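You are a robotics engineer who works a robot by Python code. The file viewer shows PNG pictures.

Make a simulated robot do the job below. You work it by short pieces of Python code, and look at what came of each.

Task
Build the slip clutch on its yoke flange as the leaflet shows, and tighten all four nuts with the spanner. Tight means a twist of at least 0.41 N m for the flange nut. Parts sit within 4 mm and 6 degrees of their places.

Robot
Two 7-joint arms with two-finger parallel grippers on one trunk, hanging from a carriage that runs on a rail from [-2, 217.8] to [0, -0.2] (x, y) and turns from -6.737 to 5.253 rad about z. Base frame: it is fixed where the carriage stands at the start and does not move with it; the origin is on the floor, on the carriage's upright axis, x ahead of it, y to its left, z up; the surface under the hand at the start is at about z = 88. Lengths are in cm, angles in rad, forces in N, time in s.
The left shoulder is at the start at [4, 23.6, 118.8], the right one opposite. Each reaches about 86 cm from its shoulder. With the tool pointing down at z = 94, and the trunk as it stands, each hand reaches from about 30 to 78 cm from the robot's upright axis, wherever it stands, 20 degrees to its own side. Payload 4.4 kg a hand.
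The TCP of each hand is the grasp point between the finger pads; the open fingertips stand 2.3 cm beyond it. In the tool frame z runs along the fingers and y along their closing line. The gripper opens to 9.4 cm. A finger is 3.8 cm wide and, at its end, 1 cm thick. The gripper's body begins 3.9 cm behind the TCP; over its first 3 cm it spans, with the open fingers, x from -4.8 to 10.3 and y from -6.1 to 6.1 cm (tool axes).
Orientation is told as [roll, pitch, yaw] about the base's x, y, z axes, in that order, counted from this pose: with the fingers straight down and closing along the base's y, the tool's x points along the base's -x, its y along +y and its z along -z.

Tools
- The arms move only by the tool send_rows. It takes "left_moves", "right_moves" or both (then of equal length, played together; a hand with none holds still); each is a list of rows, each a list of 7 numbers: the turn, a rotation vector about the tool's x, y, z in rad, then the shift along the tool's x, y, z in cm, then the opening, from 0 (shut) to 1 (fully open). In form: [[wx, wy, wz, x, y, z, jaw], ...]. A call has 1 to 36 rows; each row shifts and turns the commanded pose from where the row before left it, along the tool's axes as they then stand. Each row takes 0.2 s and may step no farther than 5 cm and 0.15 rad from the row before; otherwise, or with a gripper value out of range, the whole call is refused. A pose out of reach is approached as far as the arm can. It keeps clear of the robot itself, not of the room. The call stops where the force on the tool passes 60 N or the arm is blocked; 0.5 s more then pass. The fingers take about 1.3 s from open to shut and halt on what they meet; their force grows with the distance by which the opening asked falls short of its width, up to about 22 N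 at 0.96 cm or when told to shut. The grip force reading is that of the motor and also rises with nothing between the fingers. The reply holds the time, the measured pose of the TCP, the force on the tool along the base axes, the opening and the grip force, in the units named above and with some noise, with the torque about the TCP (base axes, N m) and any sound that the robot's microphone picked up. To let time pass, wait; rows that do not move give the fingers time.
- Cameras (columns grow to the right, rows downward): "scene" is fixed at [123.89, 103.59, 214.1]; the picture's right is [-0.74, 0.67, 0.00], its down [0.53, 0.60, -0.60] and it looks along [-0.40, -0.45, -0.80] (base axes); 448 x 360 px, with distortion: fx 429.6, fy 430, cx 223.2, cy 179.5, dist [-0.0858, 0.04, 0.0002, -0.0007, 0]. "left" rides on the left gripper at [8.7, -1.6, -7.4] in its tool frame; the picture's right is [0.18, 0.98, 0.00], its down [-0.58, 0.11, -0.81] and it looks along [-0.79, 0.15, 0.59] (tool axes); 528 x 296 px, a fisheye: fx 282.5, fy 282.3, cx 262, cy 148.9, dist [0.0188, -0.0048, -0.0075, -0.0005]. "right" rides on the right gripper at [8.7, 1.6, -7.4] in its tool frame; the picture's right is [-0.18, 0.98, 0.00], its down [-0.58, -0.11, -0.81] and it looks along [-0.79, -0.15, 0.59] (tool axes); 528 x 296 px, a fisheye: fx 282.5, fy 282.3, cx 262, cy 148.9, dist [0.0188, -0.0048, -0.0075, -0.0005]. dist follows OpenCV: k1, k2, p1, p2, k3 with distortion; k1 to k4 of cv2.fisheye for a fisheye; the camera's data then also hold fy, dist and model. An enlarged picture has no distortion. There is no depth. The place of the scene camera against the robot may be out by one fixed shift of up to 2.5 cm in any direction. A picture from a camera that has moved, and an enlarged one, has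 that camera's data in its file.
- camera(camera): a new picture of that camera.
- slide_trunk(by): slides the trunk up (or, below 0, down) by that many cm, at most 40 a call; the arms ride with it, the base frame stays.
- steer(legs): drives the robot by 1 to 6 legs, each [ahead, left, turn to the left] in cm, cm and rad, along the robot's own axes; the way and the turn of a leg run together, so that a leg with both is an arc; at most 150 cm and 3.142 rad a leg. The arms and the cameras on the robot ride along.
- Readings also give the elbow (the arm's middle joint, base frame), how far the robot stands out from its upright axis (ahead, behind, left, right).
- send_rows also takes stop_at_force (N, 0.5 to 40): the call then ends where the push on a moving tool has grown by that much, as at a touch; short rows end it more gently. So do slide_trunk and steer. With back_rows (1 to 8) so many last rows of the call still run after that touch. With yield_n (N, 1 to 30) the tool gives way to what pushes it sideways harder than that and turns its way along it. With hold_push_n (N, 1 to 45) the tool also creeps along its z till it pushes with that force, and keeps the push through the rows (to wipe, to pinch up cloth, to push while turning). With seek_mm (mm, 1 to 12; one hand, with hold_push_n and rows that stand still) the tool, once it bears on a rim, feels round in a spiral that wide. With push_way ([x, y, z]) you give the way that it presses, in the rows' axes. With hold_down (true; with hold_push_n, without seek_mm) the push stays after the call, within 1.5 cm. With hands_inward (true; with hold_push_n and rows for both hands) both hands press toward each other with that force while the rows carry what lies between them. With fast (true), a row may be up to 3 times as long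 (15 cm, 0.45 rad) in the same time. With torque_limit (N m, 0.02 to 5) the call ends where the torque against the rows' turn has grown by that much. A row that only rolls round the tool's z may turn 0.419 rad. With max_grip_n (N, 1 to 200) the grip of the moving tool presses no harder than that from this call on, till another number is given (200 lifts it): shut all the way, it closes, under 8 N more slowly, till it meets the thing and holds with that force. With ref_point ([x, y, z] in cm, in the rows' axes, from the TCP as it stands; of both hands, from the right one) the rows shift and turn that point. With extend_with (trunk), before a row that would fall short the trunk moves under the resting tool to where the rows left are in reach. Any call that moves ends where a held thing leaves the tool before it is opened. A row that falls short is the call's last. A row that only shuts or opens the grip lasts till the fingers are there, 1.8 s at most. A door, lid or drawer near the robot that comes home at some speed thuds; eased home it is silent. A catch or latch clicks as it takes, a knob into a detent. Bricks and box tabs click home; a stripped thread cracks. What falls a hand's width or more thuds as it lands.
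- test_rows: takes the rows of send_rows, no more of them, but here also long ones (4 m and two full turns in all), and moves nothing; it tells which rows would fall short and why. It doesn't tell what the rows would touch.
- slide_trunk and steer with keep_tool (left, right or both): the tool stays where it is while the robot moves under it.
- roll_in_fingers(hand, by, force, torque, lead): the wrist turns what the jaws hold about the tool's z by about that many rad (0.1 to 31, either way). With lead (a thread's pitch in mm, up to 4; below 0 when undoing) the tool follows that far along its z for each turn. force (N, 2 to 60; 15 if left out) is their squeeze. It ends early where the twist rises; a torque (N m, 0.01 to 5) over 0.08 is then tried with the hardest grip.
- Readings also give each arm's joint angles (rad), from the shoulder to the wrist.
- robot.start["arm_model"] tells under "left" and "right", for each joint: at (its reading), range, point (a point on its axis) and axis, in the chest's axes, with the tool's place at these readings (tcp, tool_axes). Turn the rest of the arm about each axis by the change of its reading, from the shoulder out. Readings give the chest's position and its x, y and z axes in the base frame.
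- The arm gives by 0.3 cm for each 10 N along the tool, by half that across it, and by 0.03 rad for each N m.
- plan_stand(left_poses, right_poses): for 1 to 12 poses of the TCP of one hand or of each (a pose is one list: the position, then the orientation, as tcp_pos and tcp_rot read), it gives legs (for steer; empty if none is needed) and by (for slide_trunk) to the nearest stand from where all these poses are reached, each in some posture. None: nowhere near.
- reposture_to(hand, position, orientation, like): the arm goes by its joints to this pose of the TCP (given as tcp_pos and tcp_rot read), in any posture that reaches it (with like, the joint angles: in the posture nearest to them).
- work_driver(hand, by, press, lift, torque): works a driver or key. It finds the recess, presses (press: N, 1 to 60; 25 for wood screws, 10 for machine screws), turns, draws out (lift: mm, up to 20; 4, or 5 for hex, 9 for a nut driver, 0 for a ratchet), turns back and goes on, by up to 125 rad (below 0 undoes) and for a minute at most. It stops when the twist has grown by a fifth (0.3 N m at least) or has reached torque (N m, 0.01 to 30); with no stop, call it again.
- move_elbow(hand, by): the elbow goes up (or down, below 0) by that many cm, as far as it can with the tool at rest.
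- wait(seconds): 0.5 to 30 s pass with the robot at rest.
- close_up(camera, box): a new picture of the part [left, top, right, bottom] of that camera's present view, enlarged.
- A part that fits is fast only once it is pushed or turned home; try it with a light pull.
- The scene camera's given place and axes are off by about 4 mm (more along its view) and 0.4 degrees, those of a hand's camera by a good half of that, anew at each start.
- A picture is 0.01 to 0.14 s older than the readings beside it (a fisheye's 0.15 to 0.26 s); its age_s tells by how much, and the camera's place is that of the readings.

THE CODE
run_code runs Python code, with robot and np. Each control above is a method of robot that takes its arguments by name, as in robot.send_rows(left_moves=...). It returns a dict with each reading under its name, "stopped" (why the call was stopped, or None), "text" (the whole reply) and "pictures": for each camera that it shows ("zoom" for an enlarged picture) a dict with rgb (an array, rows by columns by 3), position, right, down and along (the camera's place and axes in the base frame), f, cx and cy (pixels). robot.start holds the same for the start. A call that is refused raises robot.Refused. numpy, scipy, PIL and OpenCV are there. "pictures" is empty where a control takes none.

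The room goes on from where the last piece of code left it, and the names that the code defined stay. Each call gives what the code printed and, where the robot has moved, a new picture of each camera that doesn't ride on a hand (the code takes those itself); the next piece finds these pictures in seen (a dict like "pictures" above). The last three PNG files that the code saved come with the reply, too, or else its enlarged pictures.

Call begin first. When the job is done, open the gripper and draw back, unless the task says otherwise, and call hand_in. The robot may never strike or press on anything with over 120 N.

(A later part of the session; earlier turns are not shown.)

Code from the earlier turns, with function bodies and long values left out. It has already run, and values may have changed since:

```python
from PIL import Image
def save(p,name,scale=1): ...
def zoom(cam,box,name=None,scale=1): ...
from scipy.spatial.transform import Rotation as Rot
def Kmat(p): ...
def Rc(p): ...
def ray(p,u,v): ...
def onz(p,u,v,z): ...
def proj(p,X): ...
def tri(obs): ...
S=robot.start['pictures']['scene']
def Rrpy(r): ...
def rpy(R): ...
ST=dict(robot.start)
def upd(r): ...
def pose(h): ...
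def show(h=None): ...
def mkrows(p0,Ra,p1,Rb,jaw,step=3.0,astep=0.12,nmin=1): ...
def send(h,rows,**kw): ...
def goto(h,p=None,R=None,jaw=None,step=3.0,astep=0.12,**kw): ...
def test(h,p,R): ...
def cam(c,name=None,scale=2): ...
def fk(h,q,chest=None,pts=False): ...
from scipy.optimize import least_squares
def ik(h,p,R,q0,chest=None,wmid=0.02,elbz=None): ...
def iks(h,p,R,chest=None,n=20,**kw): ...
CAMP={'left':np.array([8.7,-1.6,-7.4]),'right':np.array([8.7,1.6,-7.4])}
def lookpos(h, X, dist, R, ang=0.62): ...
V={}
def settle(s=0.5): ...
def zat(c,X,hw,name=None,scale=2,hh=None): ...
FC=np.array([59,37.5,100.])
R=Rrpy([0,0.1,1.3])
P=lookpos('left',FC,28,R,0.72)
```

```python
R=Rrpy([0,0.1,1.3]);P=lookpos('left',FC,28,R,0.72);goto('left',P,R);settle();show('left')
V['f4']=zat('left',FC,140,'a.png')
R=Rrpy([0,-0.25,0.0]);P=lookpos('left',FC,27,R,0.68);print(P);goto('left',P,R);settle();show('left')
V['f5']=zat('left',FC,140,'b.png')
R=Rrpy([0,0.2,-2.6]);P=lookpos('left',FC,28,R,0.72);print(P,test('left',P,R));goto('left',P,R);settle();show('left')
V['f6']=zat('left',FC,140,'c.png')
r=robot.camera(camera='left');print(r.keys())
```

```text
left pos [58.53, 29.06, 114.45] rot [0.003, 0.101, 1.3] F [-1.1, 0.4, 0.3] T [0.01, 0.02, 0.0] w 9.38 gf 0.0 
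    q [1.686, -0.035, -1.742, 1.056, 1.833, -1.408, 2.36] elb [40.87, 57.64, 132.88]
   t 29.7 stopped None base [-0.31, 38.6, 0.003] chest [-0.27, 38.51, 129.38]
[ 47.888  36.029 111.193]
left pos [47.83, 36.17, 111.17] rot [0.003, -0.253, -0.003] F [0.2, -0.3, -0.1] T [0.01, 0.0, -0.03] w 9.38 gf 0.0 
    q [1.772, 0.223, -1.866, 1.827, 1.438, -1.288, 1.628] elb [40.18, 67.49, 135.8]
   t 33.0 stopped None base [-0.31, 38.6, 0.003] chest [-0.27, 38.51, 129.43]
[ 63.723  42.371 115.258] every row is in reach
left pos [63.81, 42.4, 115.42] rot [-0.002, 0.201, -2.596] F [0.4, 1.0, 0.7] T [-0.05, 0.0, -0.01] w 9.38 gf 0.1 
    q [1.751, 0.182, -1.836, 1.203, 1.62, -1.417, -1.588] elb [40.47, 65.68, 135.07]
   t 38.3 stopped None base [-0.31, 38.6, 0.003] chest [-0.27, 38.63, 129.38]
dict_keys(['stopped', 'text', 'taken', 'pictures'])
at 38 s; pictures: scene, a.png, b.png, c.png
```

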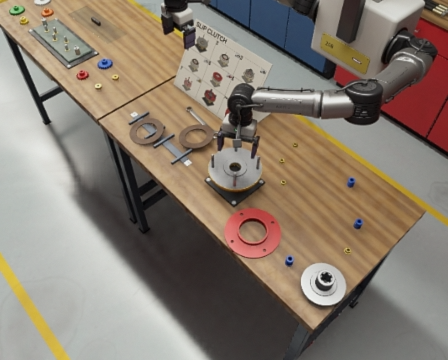

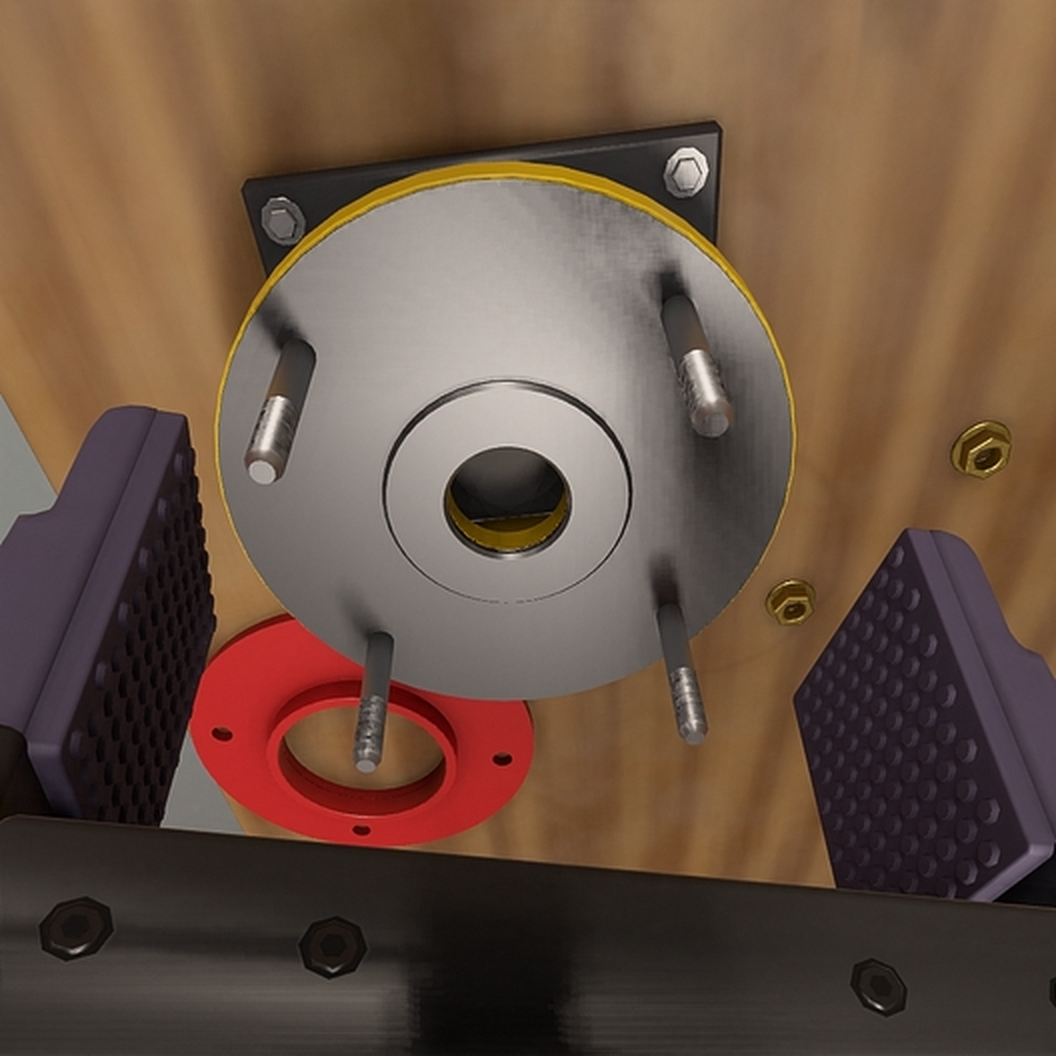

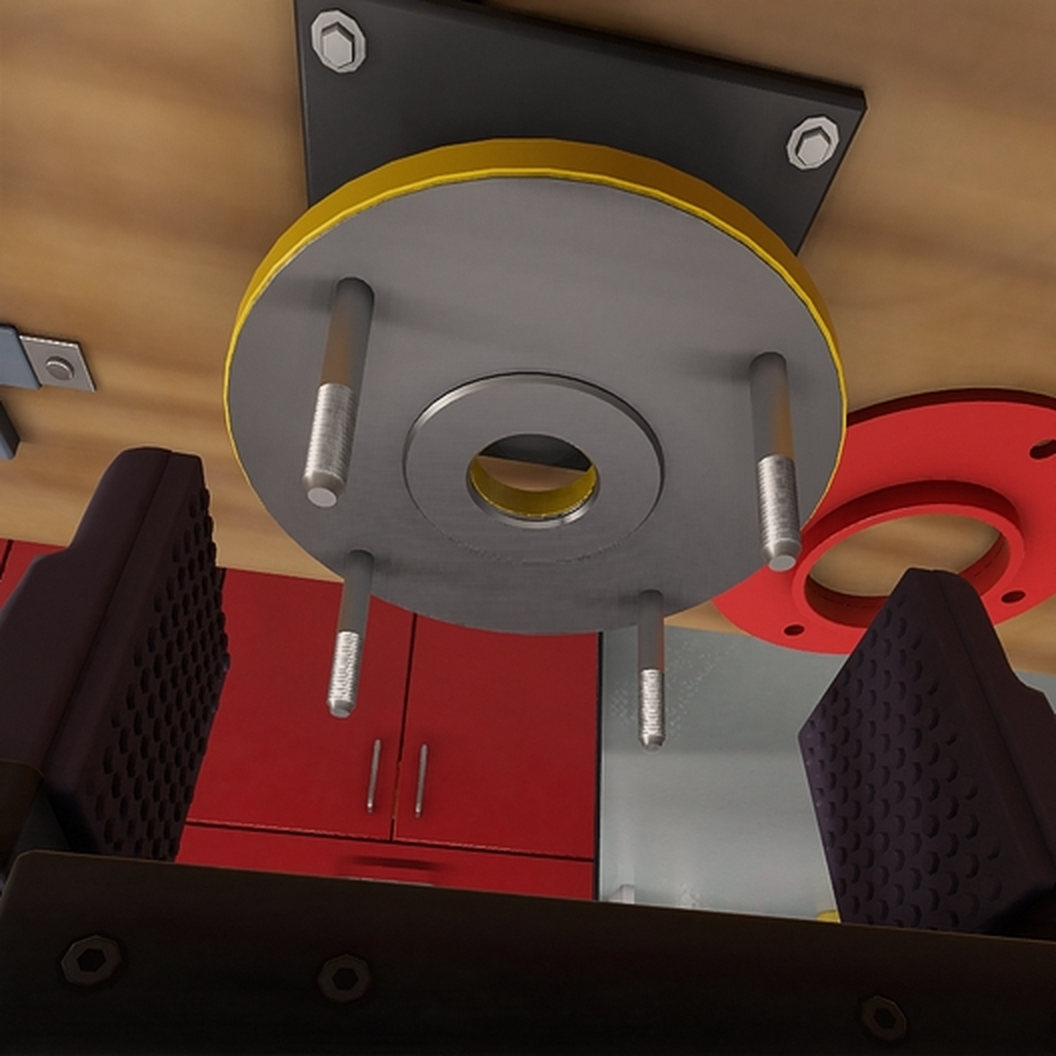

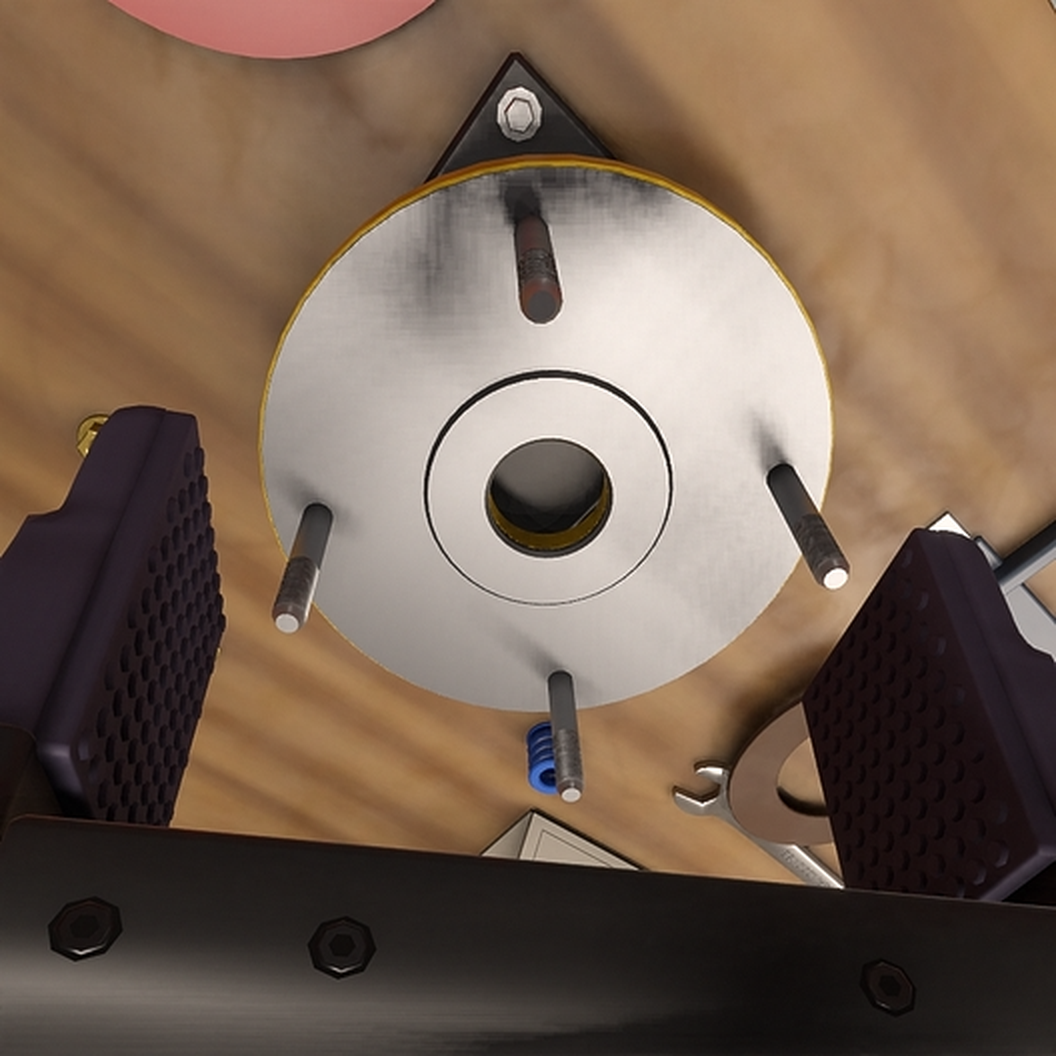

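```python
def px(U,Vv,s=2): return (U+0.5)/s-0.5,(Vv+0.5)/s-0.5
OBS={'f2':dict(A=(345,402),B=(776,467),C=(667,794),D=(329,762),bA=(351,246)),
'f3':dict(B=(455,379),C=(838,548),D=(631,789),A=(323,696),bB=(449,124)),
'f4':dict(D=(262,471),A=(715,424),B=(694,738),C=(366,765),bA=(686,173)),
'f5':dict(A=(322,496),B=(782,563),C=(652,746),D=(340,712),bA=(338,45),bB=(813,145)),
'f6':dict(C=(542,305),D=(835,577),A=(570,795),B=(287,623))}
names=['A','B','C','D','bA','bB']
X0={}
for n in names:
    X,e=tri([(V[k],*px(*o[n])) for k,o in OBS.items() if n in o]);X0[n]=X;print(n,X,np.round(e,2))
def corr(p,c):
    q=dict(p);R=Rc(p);q['position']=p['position']+R@c[:3];R=R@Rot.from_rotvec(c[3:6]).as_matrix()
    q['right'],q['down'],q['along']=R.T;return q
keys=list(OBS)
def res(x):
    c=x[:6];X=x[6:6+3*len(names)].reshape(-1,3);N=x[6+3*len(names):].reshape(-1,6);e=[]
    for k,nz in zip(keys,N):
        p=corr(corr(V[k],c),nz)
        for n,uv in OBS[k].items(): e+=list((proj(p,X[names.index(n)])[0]-px(*uv))/0.4)
        e+=list(nz[:3]/0.03)+list(nz[3:]/0.001)
    e+=list(c[:3]/0.25)+list(c[3:]/0.005)
    return np.array(e)
x0=np.concatenate([np.zeros(6),np.concatenate([X0[n] for n in names]),np.zeros(6*len(keys))])
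s=least_squares(res,x0);print(s.cost,len(s.fun));cov=np.linalg.inv(s.jac.T@s.jac)
print('cam',s.x[:3],s.x[3:6]*1000,'sd',np.sqrt(np.diag(cov))[:6])
print(s.x[6:24].reshape(-1,3),np.sqrt(np.diag(cov))[6:9]);print(s.x[24:].reshape(-1,6))
for k in keys:
    p=V[k];t,R=p['tcp'];print(R.T@(p['position']-t),R.T@p['along'],R.T@p['right'])
```

```text
A [ 54.354  31.971 102.752] [0.06 0.21 0.25 0.1  0.23]
B [ 54.197  42.893 102.756] [0.1  0.22 0.19 0.12 0.27]
C [ 65.122  43.062 102.705] [0.07 0.2  0.21 0.08 0.32]
D [ 65.301  32.141 102.706] [0.04 0.16 0.23 0.07 0.26]
bA [52.93  30.66  89.117] [0.05 0.09 0.11]
bB [53.023 44.291 88.745] [0.03 0.03]
16.697534068122607 86
cam [-0.223  0.01  -0.02 ] [-4.534  0.951  1.867] sd [0.066 0.086 0.244 0.002 0.003 0.002]
[[ 54.337  31.92  102.939]
 [ 54.218  42.81  102.93 ]
 [ 65.1    42.941 102.896]
 [ 65.23   32.054 102.905]
 [ 53.074  30.63   89.271]
 [ 52.929  44.044  89.193]] [0.056 0.063 0.101]
[[ 0.043 -0.015  0.022 -0.     0.001  0.001]
 [-0.026  0.063  0.007 -0.001 -0.001 -0.001]
 [-0.012 -0.008 -0.026  0.001 -0.     0.   ]
 [ 0.011 -0.02   0.006  0.    -0.     0.   ]
 [-0.018 -0.019 -0.009  0.001 -0.    -0.   ]]
[ 8.642 -1.753 -7.362] [-0.791  0.148  0.594] [0.185 0.983 0.001]
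[ 8.7   -1.532 -7.292] [-0.792  0.148  0.593] [0.184 0.983 0.001]
[ 8.57  -1.734 -7.369] [-0.794  0.149  0.59 ] [ 0.184  0.983 -0.001]
[ 8.468 -1.648 -7.462] [-0.792  0.148  0.592] [0.185 0.983 0.002]
[ 8.838 -1.617 -7.269] [-0.794  0.148  0.589] [ 0.183  0.983 -0.   ]
at 38 s; pictures: none, as the robot has not moved
```

```python
CAL={'left':s.x[:6].copy(),'right':np.zeros(6),'scene':np.zeros(6)}
for i in range(5):
    settle(0.5);p=cam('left');print(ST['left_tcp_pos'],ST['left_tcp_rot'],p['position'],p['along'],p['right'],ST['left_wrist_force'],ST['left_torque'],ST['left_joint angles'])
print(repr(p['position']),p['along'].tolist())
```

```text
[63.81, 42.4, 115.43] [-0.002, 0.201, -2.596] [ 69.14  47.52 124.32] [-0.488 -0.468 -0.736] [ 0.664 -0.747  0.035] [0.2, -0.1, 0.3] [-0.01, 0.0, -0.04] [1.751, 0.182, -1.836, 1.203, 1.62, -1.417, -1.588]
[63.82, 42.41, 115.42] [-0.002, 0.201, -2.596] [ 69.14  47.53 124.32] [-0.488 -0.469 -0.736] [ 0.664 -0.747  0.035] [0.1, 0.1, 0.2] [0.03, 0.0, 0.02] [1.751, 0.182, -1.836, 1.203, 1.62, -1.417, -1.588]
[63.81, 42.4, 115.42] [-0.002, 0.201, -2.596] [ 69.14  47.52 124.32] [-0.488 -0.469 -0.736] [ 0.664 -0.747  0.035] [-0.6, -0.2, 0.4] [-0.02, 0.0, -0.03] [1.751, 0.182, -1.836, 1.203, 1.62, -1.417, -1.588]
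[63.81, 42.4, 115.42] [-0.002, 0.201, -2.596] [ 69.14  47.52 124.32] [-0.488 -0.468 -0.736] [ 0.664 -0.747  0.035] [-0.8, -0.2, -0.5] [0.0, -0.01, -0.01] [1.751, 0.182, -1.836, 1.203, 1.62, -1.417, -1.588]
[63.81, 42.4, 115.42] [-0.002, 0.201, -2.596] [ 69.14  47.52 124.32] [-0.488 -0.468 -0.736] [ 0.664 -0.747  0.035] [-0.7, 0.0, 1.0] [-0.03, -0.01, 0.0] [1.751, 0.182, -1.836, 1.203, 1.62, -1.417, -1.588]
array([ 69.14,  47.52, 124.32]) [-0.4882, -0.4684, -0.7364]
at 41 s; pictures: scene
```

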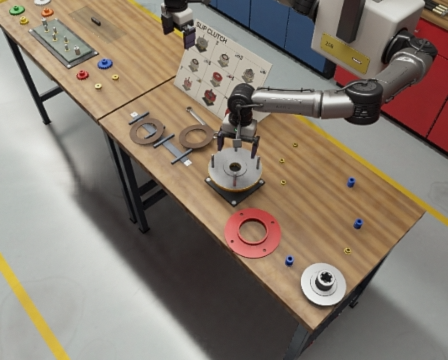

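```python
MOUNT={'left':[], 'right':[]}
def rawcam(c):
    p=robot.camera(camera=c)['pictures'][c]
    if c!='scene':
        t,R=pose(c);MOUNT[c].append((t.copy(),R.T@(p['position']-t),R.T@Rc(p)))
    return p
def cam(c,name=None,scale=2):
    p=corr(rawcam(c),CAL[c])
    if name: save(p,name,scale)
    return p
def zoom(c,box,name=None,scale=1):
    raw=robot.close_up(camera=c,box=box)['pictures']['zoom'];p=corr(raw,CAL[c]);p['raw']={k:v for k,v in raw.items() if k!='rgb'}
    if name: save(p,name,scale)
    return p
def zat(c,X,hw,name=None,scale=2):
    p=cam(c);u,v=proj(p,X)[0];H,W=p['rgb'].shape[:2]
    l=min(max(u-hw,0),W-2*hw);t=min(max(v-hw,0),H-2*hw)
    z=zoom(c,[int(round(l)),int(round(t)),int(round(l+2*hw)),int(round(t+2*hw))],name,scale)
    z['tcp']=pose(c) if c!='scene' else None
    return z
goto('right',[50,-12,138],[0,0,0]);show('right')
R=Rrpy([0,0.0,-1.57]);P=np.array([58,24,110.]);print(test('left',P,R))
goto('left',[58,24,115],R);goto('left',P,R);settle();show('left')
V['r1']=zat('left',[57,6,89],90,'a.png')
cam('left','b.png');
```

```text
right pos [49.92, -12.19, 137.74] rot [0.003, 0.0, 0.001] F [1.1, -0.5, 0.4] T [-0.01, -0.01, -0.01] w 9.41 gf 0.2 
    q [2.143, 1.089, -1.696, 1.321, -1.4, 2.005, -2.889] elb [20.93, -16.47, 139.84]
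   t 42.9 stopped None base [-0.31, 38.6, 0.003] chest [-0.34, 38.63, 129.28]
every row is in reach
left pos [58.04, 23.67, 109.88] rot [-0.003, -0.001, -1.576] F [0.4, 0.1, 0.2] T [0.0, -0.01, 0.02] w 9.38 gf 0.1 
    q [1.616, -0.237, -1.787, 0.833, 1.759, -1.435, -0.525] elb [39.52, 50.28, 129.86]
   t 46.6 stopped None base [-0.31, 38.6, 0.003] chest [-0.29, 38.5, 128.92]
at 47 s; pictures: scene, a.png, b.png
```

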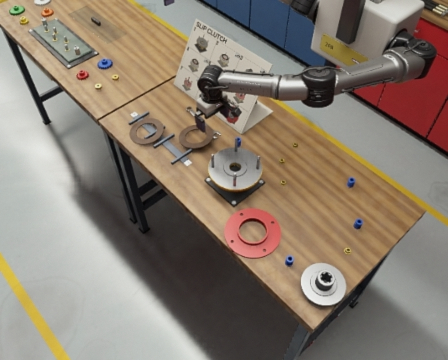

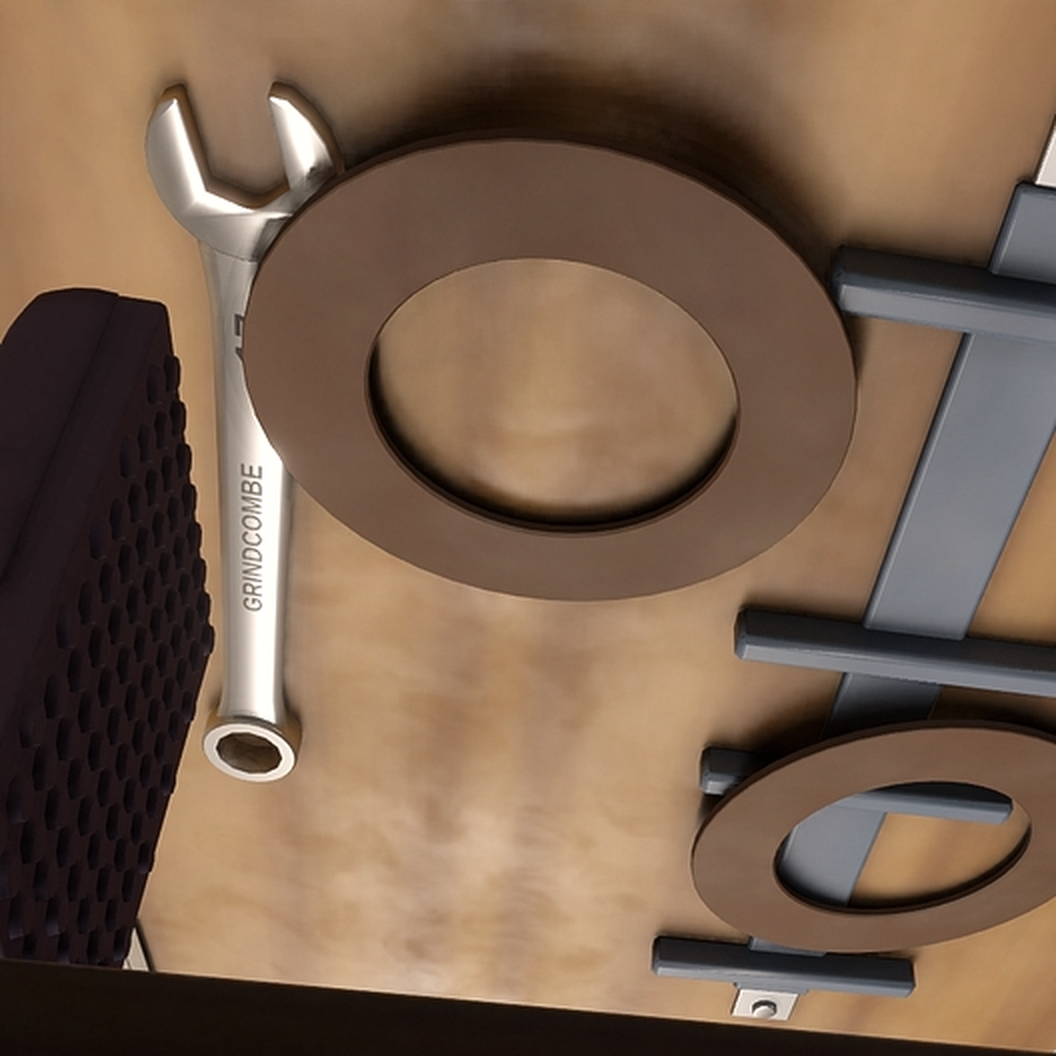

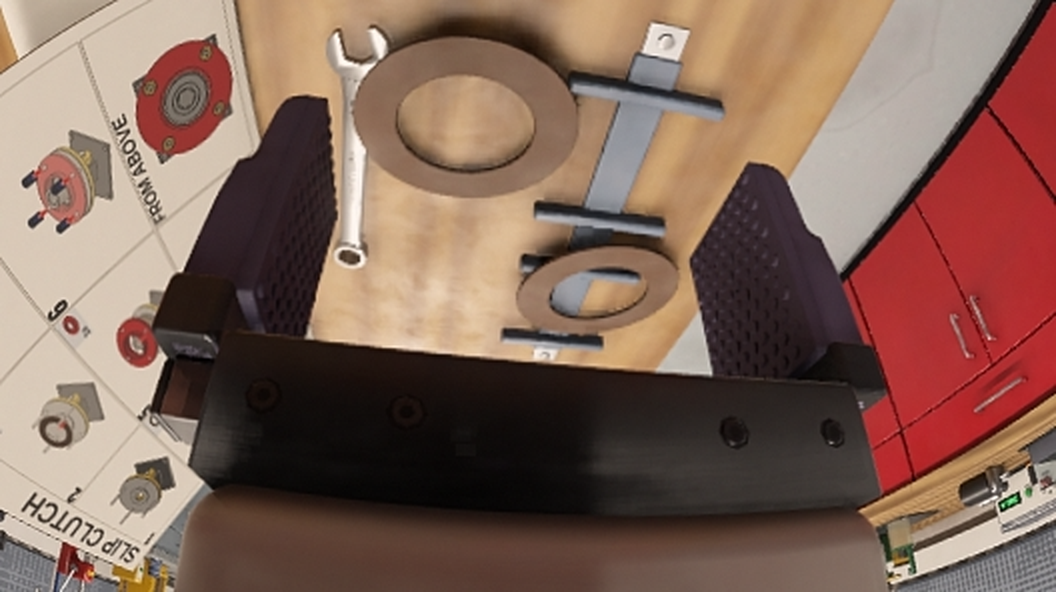

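```python
from scipy.ndimage import map_coordinates, gaussian_filter
def circ(c,n,r,N=90,a0=0,a1=2*np.pi):
    n=np.array(n,float);n/=np.linalg.norm(n);u=np.cross([0,1,0],n);u/=np.linalg.norm(u);v=np.cross(n,u)
    a=np.linspace(a0,a1,N,endpoint=False);return np.array(c)+r*(np.outer(np.cos(a),u)+np.outer(np.sin(a),v))
def edges(p,P,w=5,minG=3,pick='max'):
    if 'g' not in p: p['g']=gaussian_filter(p['rgb'].astype(float),(0.7,0.7,0))
    uv=proj(p,P);t=np.gradient(uv,axis=0);nn=np.stack([t[:,1],-t[:,0]],1);nn/=np.linalg.norm(nn,axis=1)[:,None]+1e-9
    s=np.arange(-w,w+.01,0.25);out=[];H,W=p['g'].shape[:2]
    for i in range(len(uv)):
        pts=uv[i]+s[:,None]*nn[i]
        if pts.min()<1 or pts[:,0].max()>W-2 or pts[:,1].max()>H-2: continue
        col=np.stack([map_coordinates(p['g'][...,k],[pts[:,1],pts[:,0]],order=1) for k in range(3)],1)
        g=np.linalg.norm(np.gradient(col,0.25,axis=0),axis=1);g=gaussian_filter(g,1.5);j=g.argmax()
        if g[j]>minG and 0<j<len(s)-1: out.append((i,pts[j],nn[i]))
    return out
def fitmodel(views,model,x0,ws=(6,3,2),prior=None,minG=3,fs=0.5):
    x=np.array(x0,float)
    for w in ws:
        E=[]
        for vi,p in enumerate(views):
            for ci,P in enumerate(model(x,p)):
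                e=edges(p,P,w,minG)
                if e:E.append((vi,ci,np.array([a[0] for a in e]),np.array([a[1] for a in e]),np.array([a[2] for a in e])))
        def f(x):
            M=[model(x,p) for p in views]
            r=[((proj(views[vi],M[vi][ci][I])-Q)*N).sum(1) for vi,ci,I,Q,N in E]
            if prior: r.append(np.array(prior(x)))
            return np.concatenate(r)
        s=least_squares(f,x,loss='cauchy',f_scale=fs,diff_step=None,x_scale=0.1);x=s.x
    print('fit n',len(s.fun),'med',np.round(np.median(np.abs(s.fun)),2),'inl',np.round(np.mean(np.abs(s.fun)<0.8),2));return x
from PIL import ImageDraw
def draw(p,curves,name,scale=2,pts=None,crop=None):
    im=Image.fromarray(p['rgb'].astype(np.uint8));im=im.resize((int(im.width*scale),int(im.height*scale)),Image.LANCZOS);d=ImageDraw.Draw(im)
    cols=[(0,255,0),(0,255,255),(255,0,255),(255,255,0),(255,128,0),(255,255,255)]
    for i,P in enumerate(curves):
        for u,v in (proj(p,P)+0.5)*scale-0.5: d.ellipse([u-1,v-1,u+1,v+1],fill=cols[i%6])
    if pts is not None:
        for u,v in (proj(p,pts)+0.5)*scale-0.5: d.line([u-6,v,u+6,v],fill=(255,0,0));d.line([u,v-6,u,v+6],fill=(255,0,0))
    if crop: im=im.crop(crop)
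    if name: im.save(name)
    return im
sba=s
for i,k in enumerate(keys): V[k+'c']=corr(corr(V[k],CAL['left']),sba.x[24:].reshape(-1,6)[i])
STUD=dict(zip('ABCD',sba.x[6:18].reshape(4,3)));FC=np.mean(list(STUD.values()),0);print(FC)
# boss top, bore
for k,a,b in (('f2',(458,538),(582,538)),('f4',(444,500),(572,500)),('f6',(485,497),(613,497))):
    pass
X,e=tri([(V['f2c'],*px(520,539)),(V['f3c'],*px(555,508)),(V['f4c'],*px(508,503)),(V['f5c'],*px(533,480)),(V['f6c'],*px(549,498))]);print(X,e)
vs=[V[k+'c'] for k in keys]
z=X[2]
def mod(x,p): return [circ([x[0],x[1],x[2]],[0,0,1],x[3]),circ([x[0],x[1],x[2]],[0,0,1],x[4]),circ([x[0],x[1],x[5]],[0,0,1],x[6])]
x=fitmodel(vs,mod,[FC[0],FC[1],z,2.0,3.8,z-0.3,9.2]);print(x)
draw(V['f5c'],mod(x,None),'a.png');draw(V['f3c'],mod(x,None),'b.png');
```

```text
[ 59.721  37.431 102.918]
[59.721 37.425 96.752] [0.02521008961144594, 0.030542808485872004, 0.030578937006637344, 0.002536769422459534, 0.0237486978987436]
fit n 1211 med 0.23 inl 0.94
[59.717 37.419 96.913  2.107  3.954 96.626  9.233]
at 47 s; pictures: a.png, b.png
```

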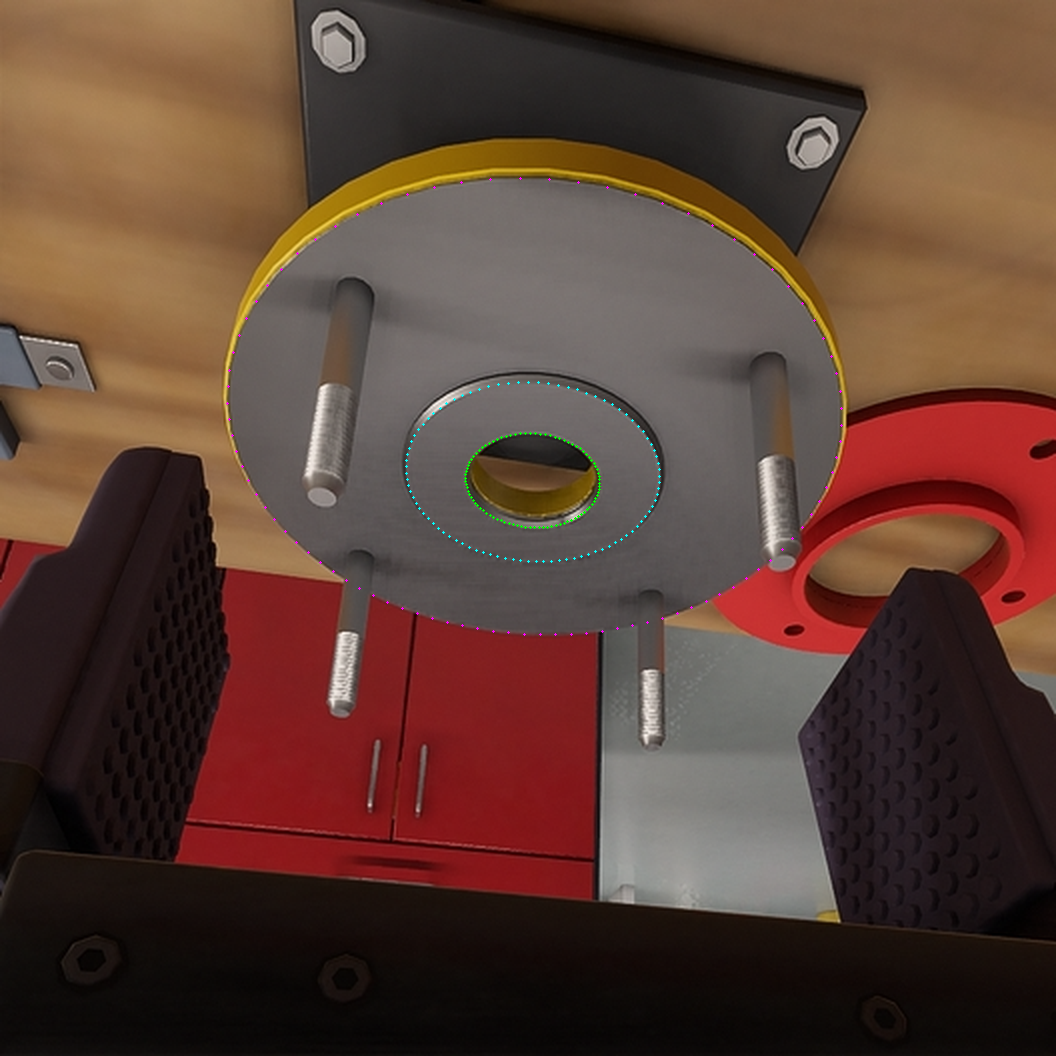

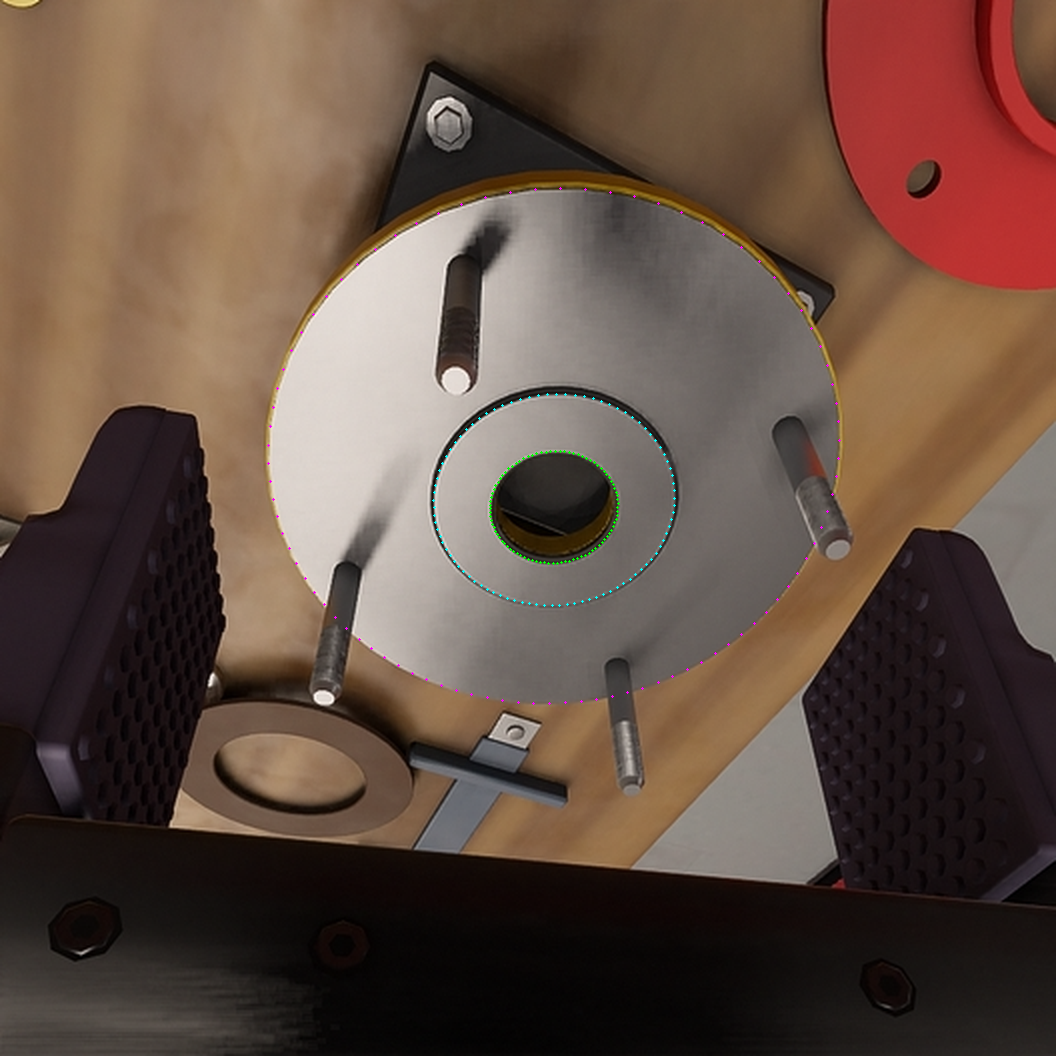

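```python
FC=np.array([59.72,37.425,96.63])
goto('left',[58,26,117]);
RP=np.array([68.5,56.4,88.5]);HB=np.array([64,83.5,90])
R=Rrpy([0,0.25,0.3]);P=lookpos('left',RP,30,R,0.70);print(P,test('left',P+[0,0,10],R))
goto('left',P+[0,0,10],R);goto('left',P+[0,0,3],R);settle();show('left')
V['p1']=zat('left',RP,125,'a.png')
R=Rrpy([0,0.1,-1.6]);P=lookpos('left',RP,30,R,0.70);print(P,test('left',P,R))
goto('left',P+[0,0,2],R);settle();show('left')
V['p2']=zat('left',RP,125,'b.png')
R=Rrpy([0,-0.1,0.6]);P=lookpos('left',HB,24,R,0.70);print(P,test('left',P,R))
goto('left',P+[0,0,8],R);goto('left',P,R);settle();show('left')
V['h1']=zat('left',HB,125,'c.png')
```

```text
[ 63.193  52.774 106.112] every row is in reach
left pos [63.29, 52.57, 109.02] rot [0.0, 0.249, 0.302] F [-0.9, 0.1, -0.2] T [-0.01, 0.01, 0.03] w 9.38 gf 0.0 
    q [1.655, 0.321, -1.911, 1.028, 2.011, -1.492, 0.934] elb [40.09, 71.12, 131.08]
   t 52.9 stopped None base [-0.31, 38.6, 0.003] chest [-0.36, 38.53, 129.23]
[ 66.859  65.156 104.997] every row is in reach
left pos [66.89, 65.13, 106.97] rot [-0.001, 0.098, -1.595] F [-0.1, -0.2, 0.1] T [-0.02, -0.01, 0.0] w 9.38 gf 0.0 
    q [1.637, 0.496, -1.902, 1.07, 1.684, -1.388, -1.037] elb [37.88, 77.32, 129.9]
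   t 57.0 stopped None base [-0.31, 38.6, 0.003] chest [-0.24, 38.54, 128.93]
[ 58.43   78.24  100.252] every row is in reach
left pos [58.29, 78.16, 100.48] rot [-0.002, -0.1, 0.602] F [0.3, -0.4, -0.2] T [0.01, 0.01, 0.0] w 9.38 gf 0.1 
    q [1.607, 0.895, -2.011, 1.44, 1.553, -1.124, 1.162] elb [29.46, 89.5, 129.26]
   t 62.8 stopped None base [-0.31, 38.6, 0.003] chest [-0.36, 38.57, 129.58]
at 63 s; pictures: scene, a.png, b.png, c.png
```

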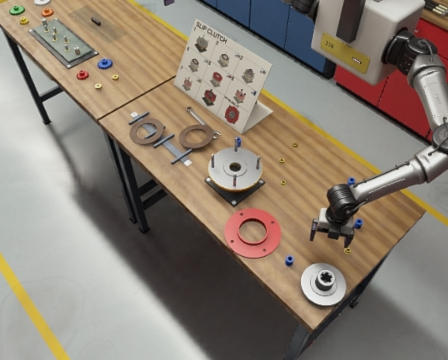

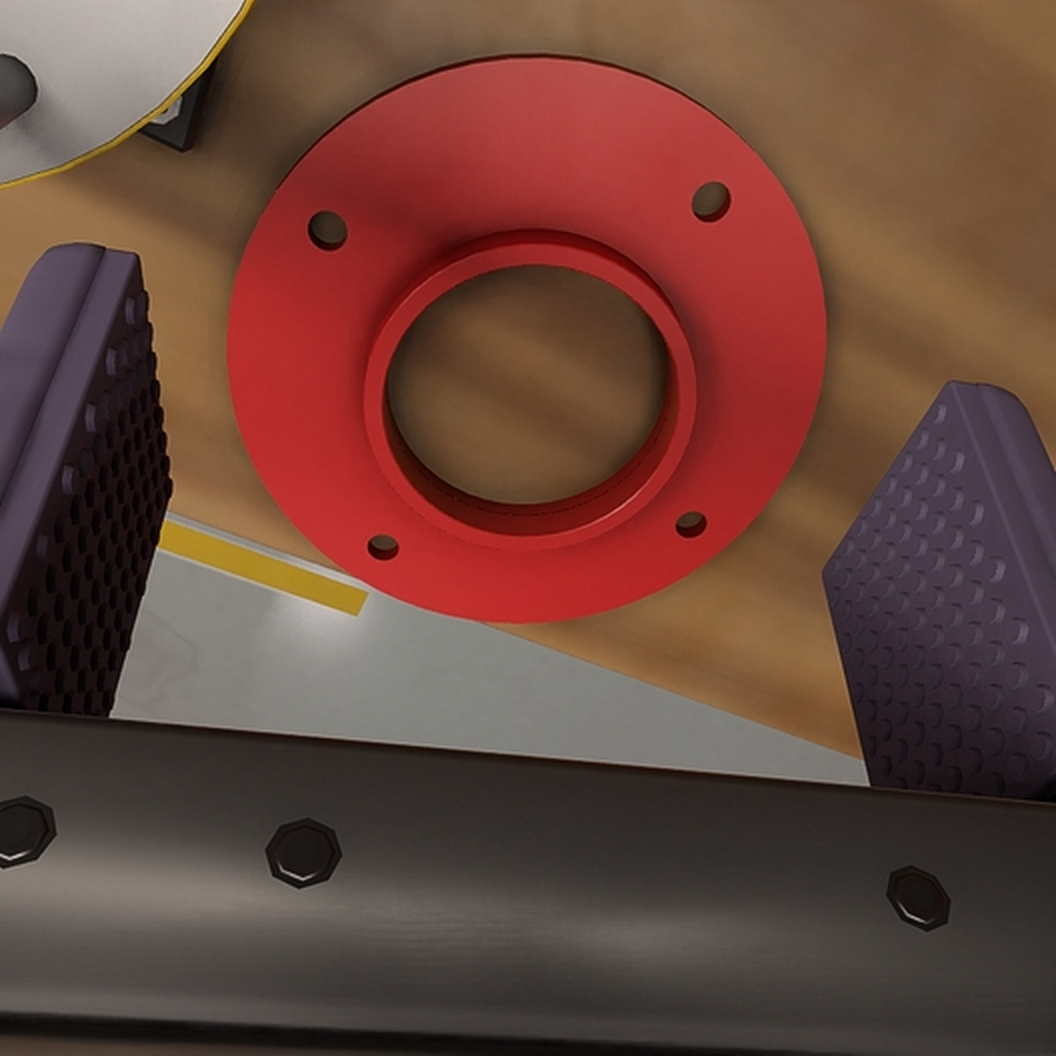

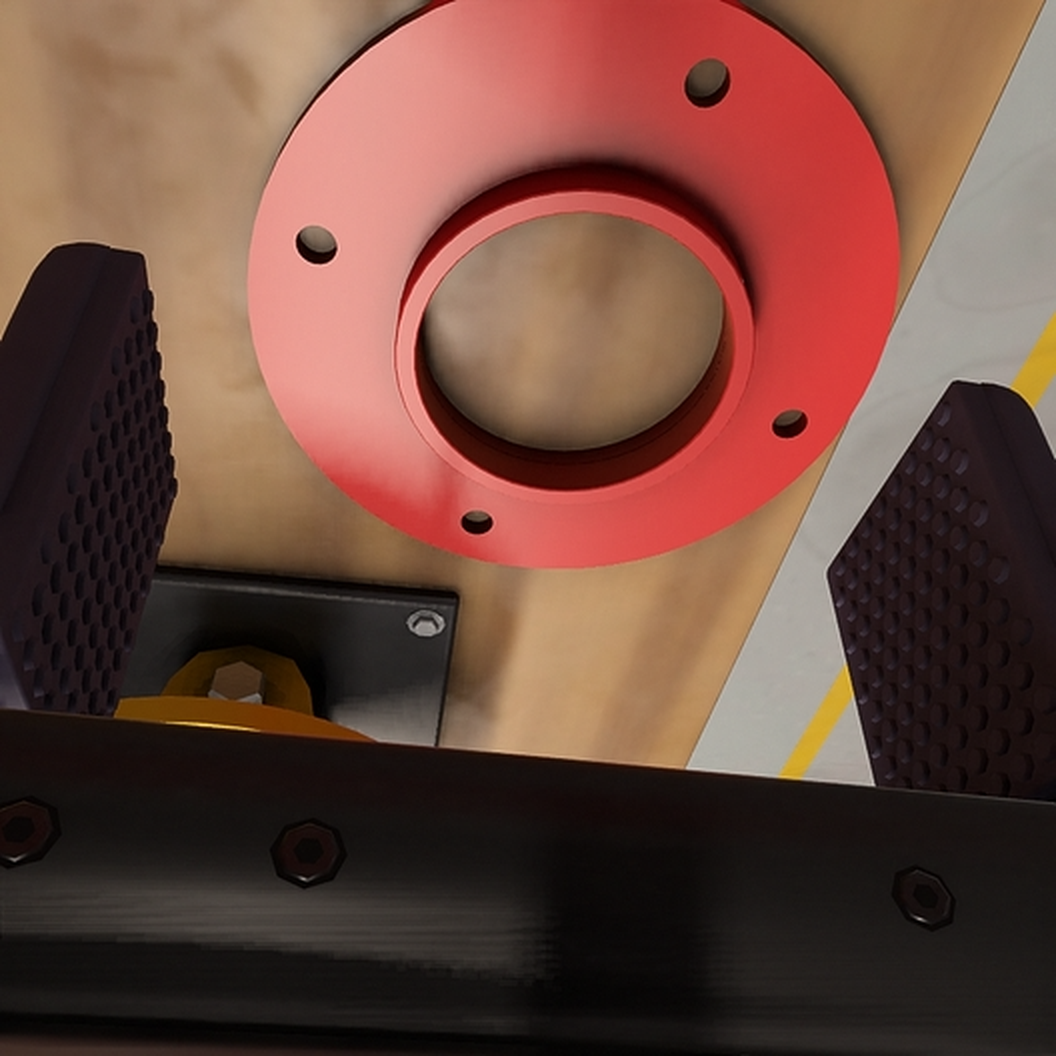

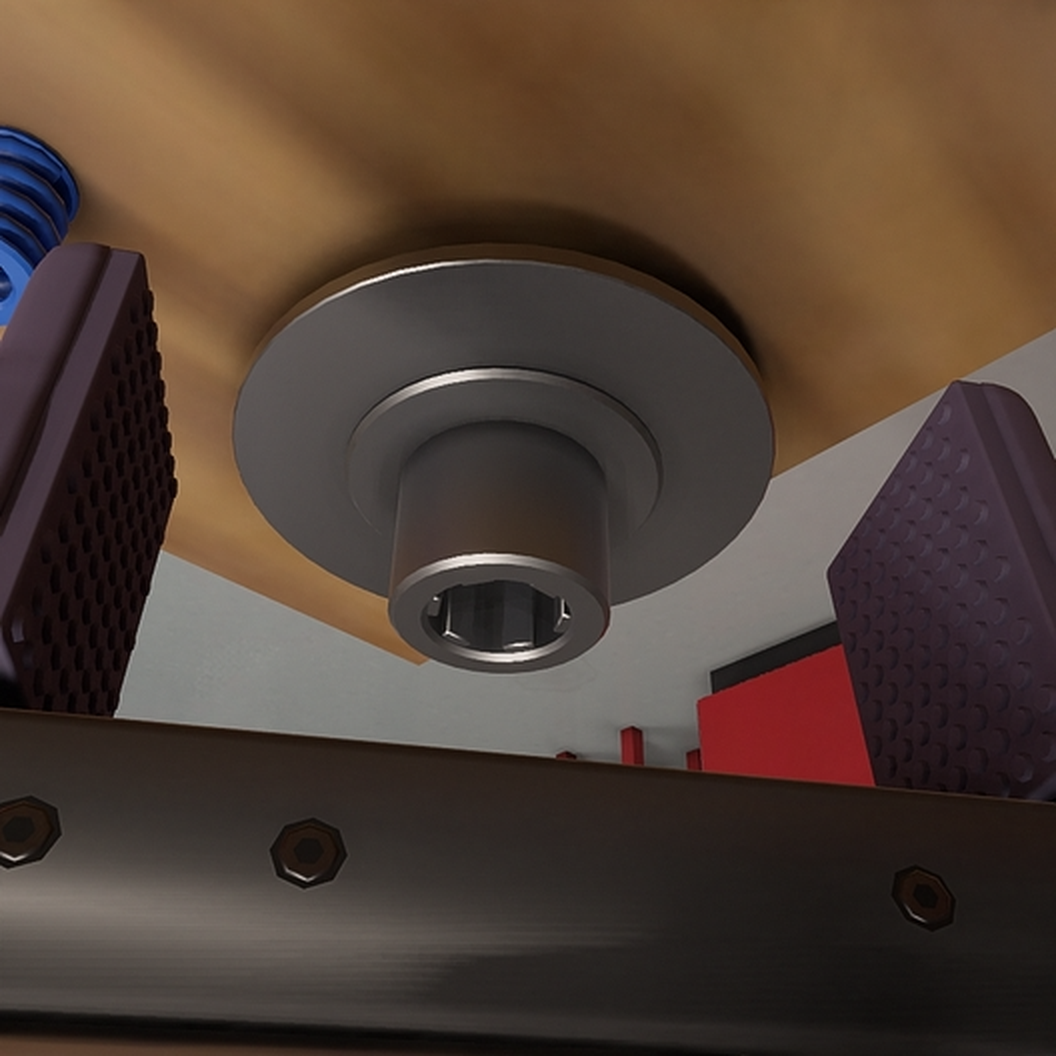

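```python
R=Rrpy([0,0.2,-0.9]);P=lookpos('left',HB+[0,0,1],25,R,0.70);print(P,test('left',P,R))
goto('left',pose('left')[0]+[0,0,5]);goto('left',P+[0,0,1],R);settle();show('left')
V['h2']=zat('left',HB,125,'a.png')
H={}
for n,a,b in (('h1',(328,230),(317,244)),):pass
for a,b in (((711,201),(317,244)),((691,524),(708,82)),((383,547),(790,424)),((328,230),(477,522))):
    print(tri([(V['p1'],*px(*a)),(V['p2'],*px(*b))]))
```

```text
[ 60.069  86.341 103.906] every row is in reach
left pos [60.1, 86.6, 105.06] rot [0.005, 0.202, -0.901] F [0.0, -0.2, 0.7] T [-0.01, 0.01, 0.01] w 9.38 gf 0.0 
    q [1.634, 0.84, -1.958, 1.101, 1.637, -1.447, -0.651] elb [30.82, 87.97, 129.5]
   t 67.3 stopped None base [-0.31, 38.6, 0.003] chest [-0.39, 38.49, 128.87]
(array([62.281, 59.051, 88.915]), [0.033839315830436784, 0.033839315830436964])
(array([71.622, 64.638, 88.938]), [0.01842336928961539, 0.018423369289610938])
(array([77.192, 55.284, 88.957]), [0.026304427791800943, 0.02630442779176391])
(array([67.846, 49.72 , 88.939]), [0.036543124582814494, 0.03654312458282191])
at 67 s; pictures: scene, a.png
```

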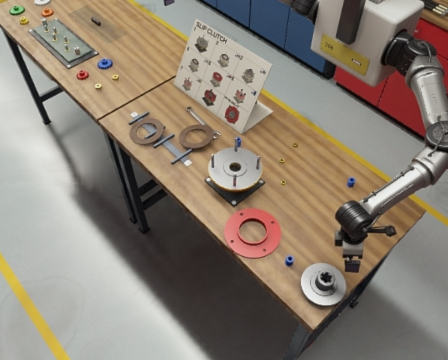

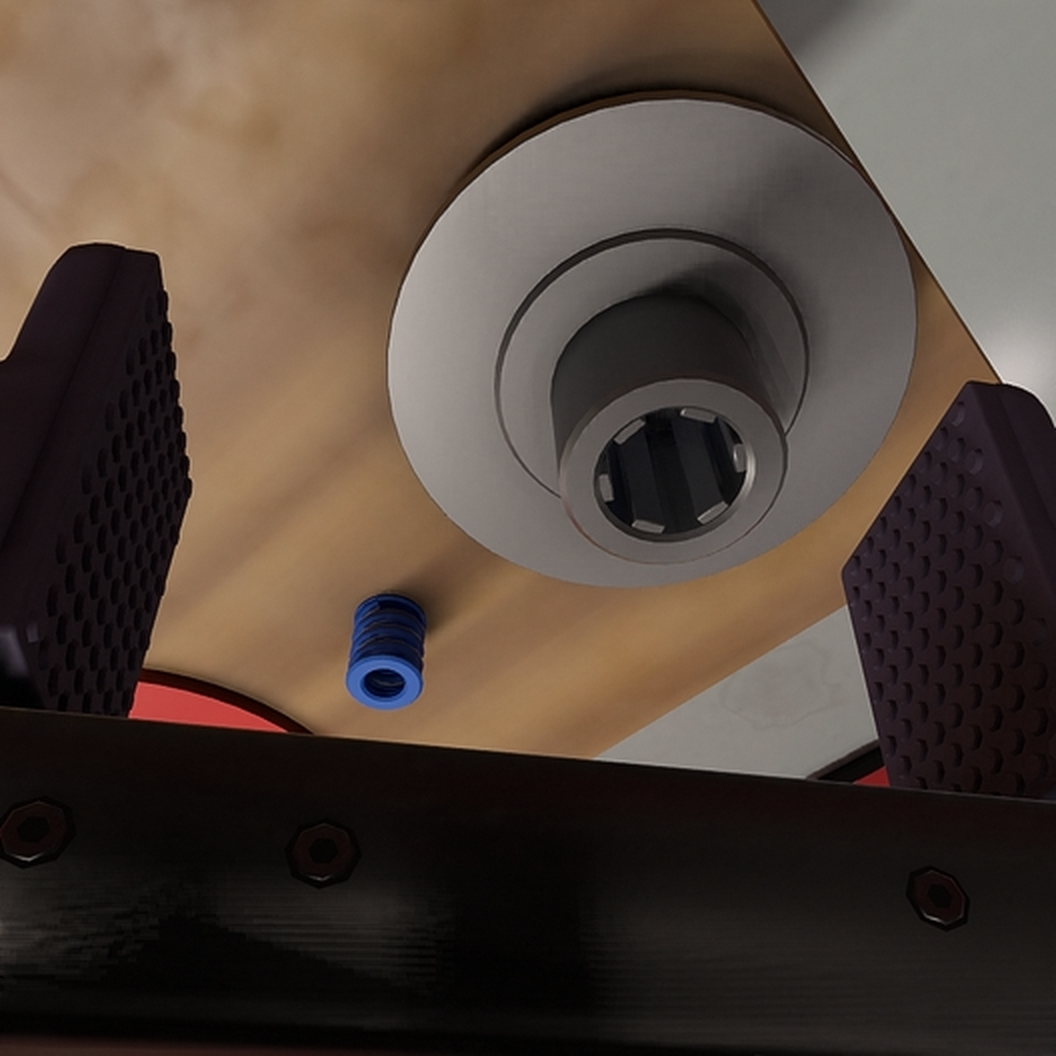

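```python
Z=np.array([0,0,1.])
def modP(x,p=None):
    c=np.array([x[0],x[1],x[2]]);L=[circ(c,Z,x[3]),circ([x[0],x[1],x[4]],Z,x[5]),circ([x[0],x[1],x[4]],Z,x[6])]
    for k in range(4):
        a=x[7]+k*np.pi/2;L.append(circ(c+x[8]*np.array([np.cos(a),np.sin(a),0]),Z,x[9],24))
    return L
X,e=tri([(V['p1'],*px(528,395)),(V['p2'],*px(572,345))]);print(X,e)
xP=fitmodel([V['p1'],V['p2']],modP,[69.73,57.17,88.94,9.5,90.4,4.3,4.9,np.arctan2(7.46,1.89),7.7,0.55],ws=(8,4,2));print(xP)
draw(V['p2'],modP(xP),'a.png')
X,e=tri([(V['h1'],*px(499,614)),(V['h2'],*px(672,471))]);print(X,e)
X2,e=tri([(V['h1'],*px(504,448)),(V['h2'],*px(652,362))]);print(X2,e)
def modH(x,p=None):
    return [circ([x[0],x[1],x[2]],Z,x[3]),circ([x[0],x[1],x[4]],Z,x[5]),circ([x[0],x[1],x[6]],Z,x[7]),circ([x[0],x[1],x[6]],Z,x[8])]
xH=fitmodel([V['h1'],V['h2']],modH,[X[0],X[1],90.3,6.8,90.6,4.0,X[2],2.5,1.75],ws=(10,5,3));print(xH)
draw(V['h1'],modH(xH),'b.png');draw(V['h2'],modH(xH),'c.png');
```

```text
[69.74  57.13  89.091] [0.018990065980494793, 0.018990065980485953]
fit n 719 med 0.24 inl 1.0
[69.728 57.161 88.959  9.356 90.29   4.552  4.552  1.323  7.688  0.548]
[66.695 85.288 94.103] [0.025211797073233483, 0.025211797073229306]
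[66.865 85.426 88.705] [0.016077665969116087, 0.01607766596912472]
fit n 585 med 0.41 inl 0.75
[66.718 85.279 90.044  6.82  90.123  4.095 94.206  2.668  1.711]
at 67 s; pictures: a.png, b.png, c.png
```

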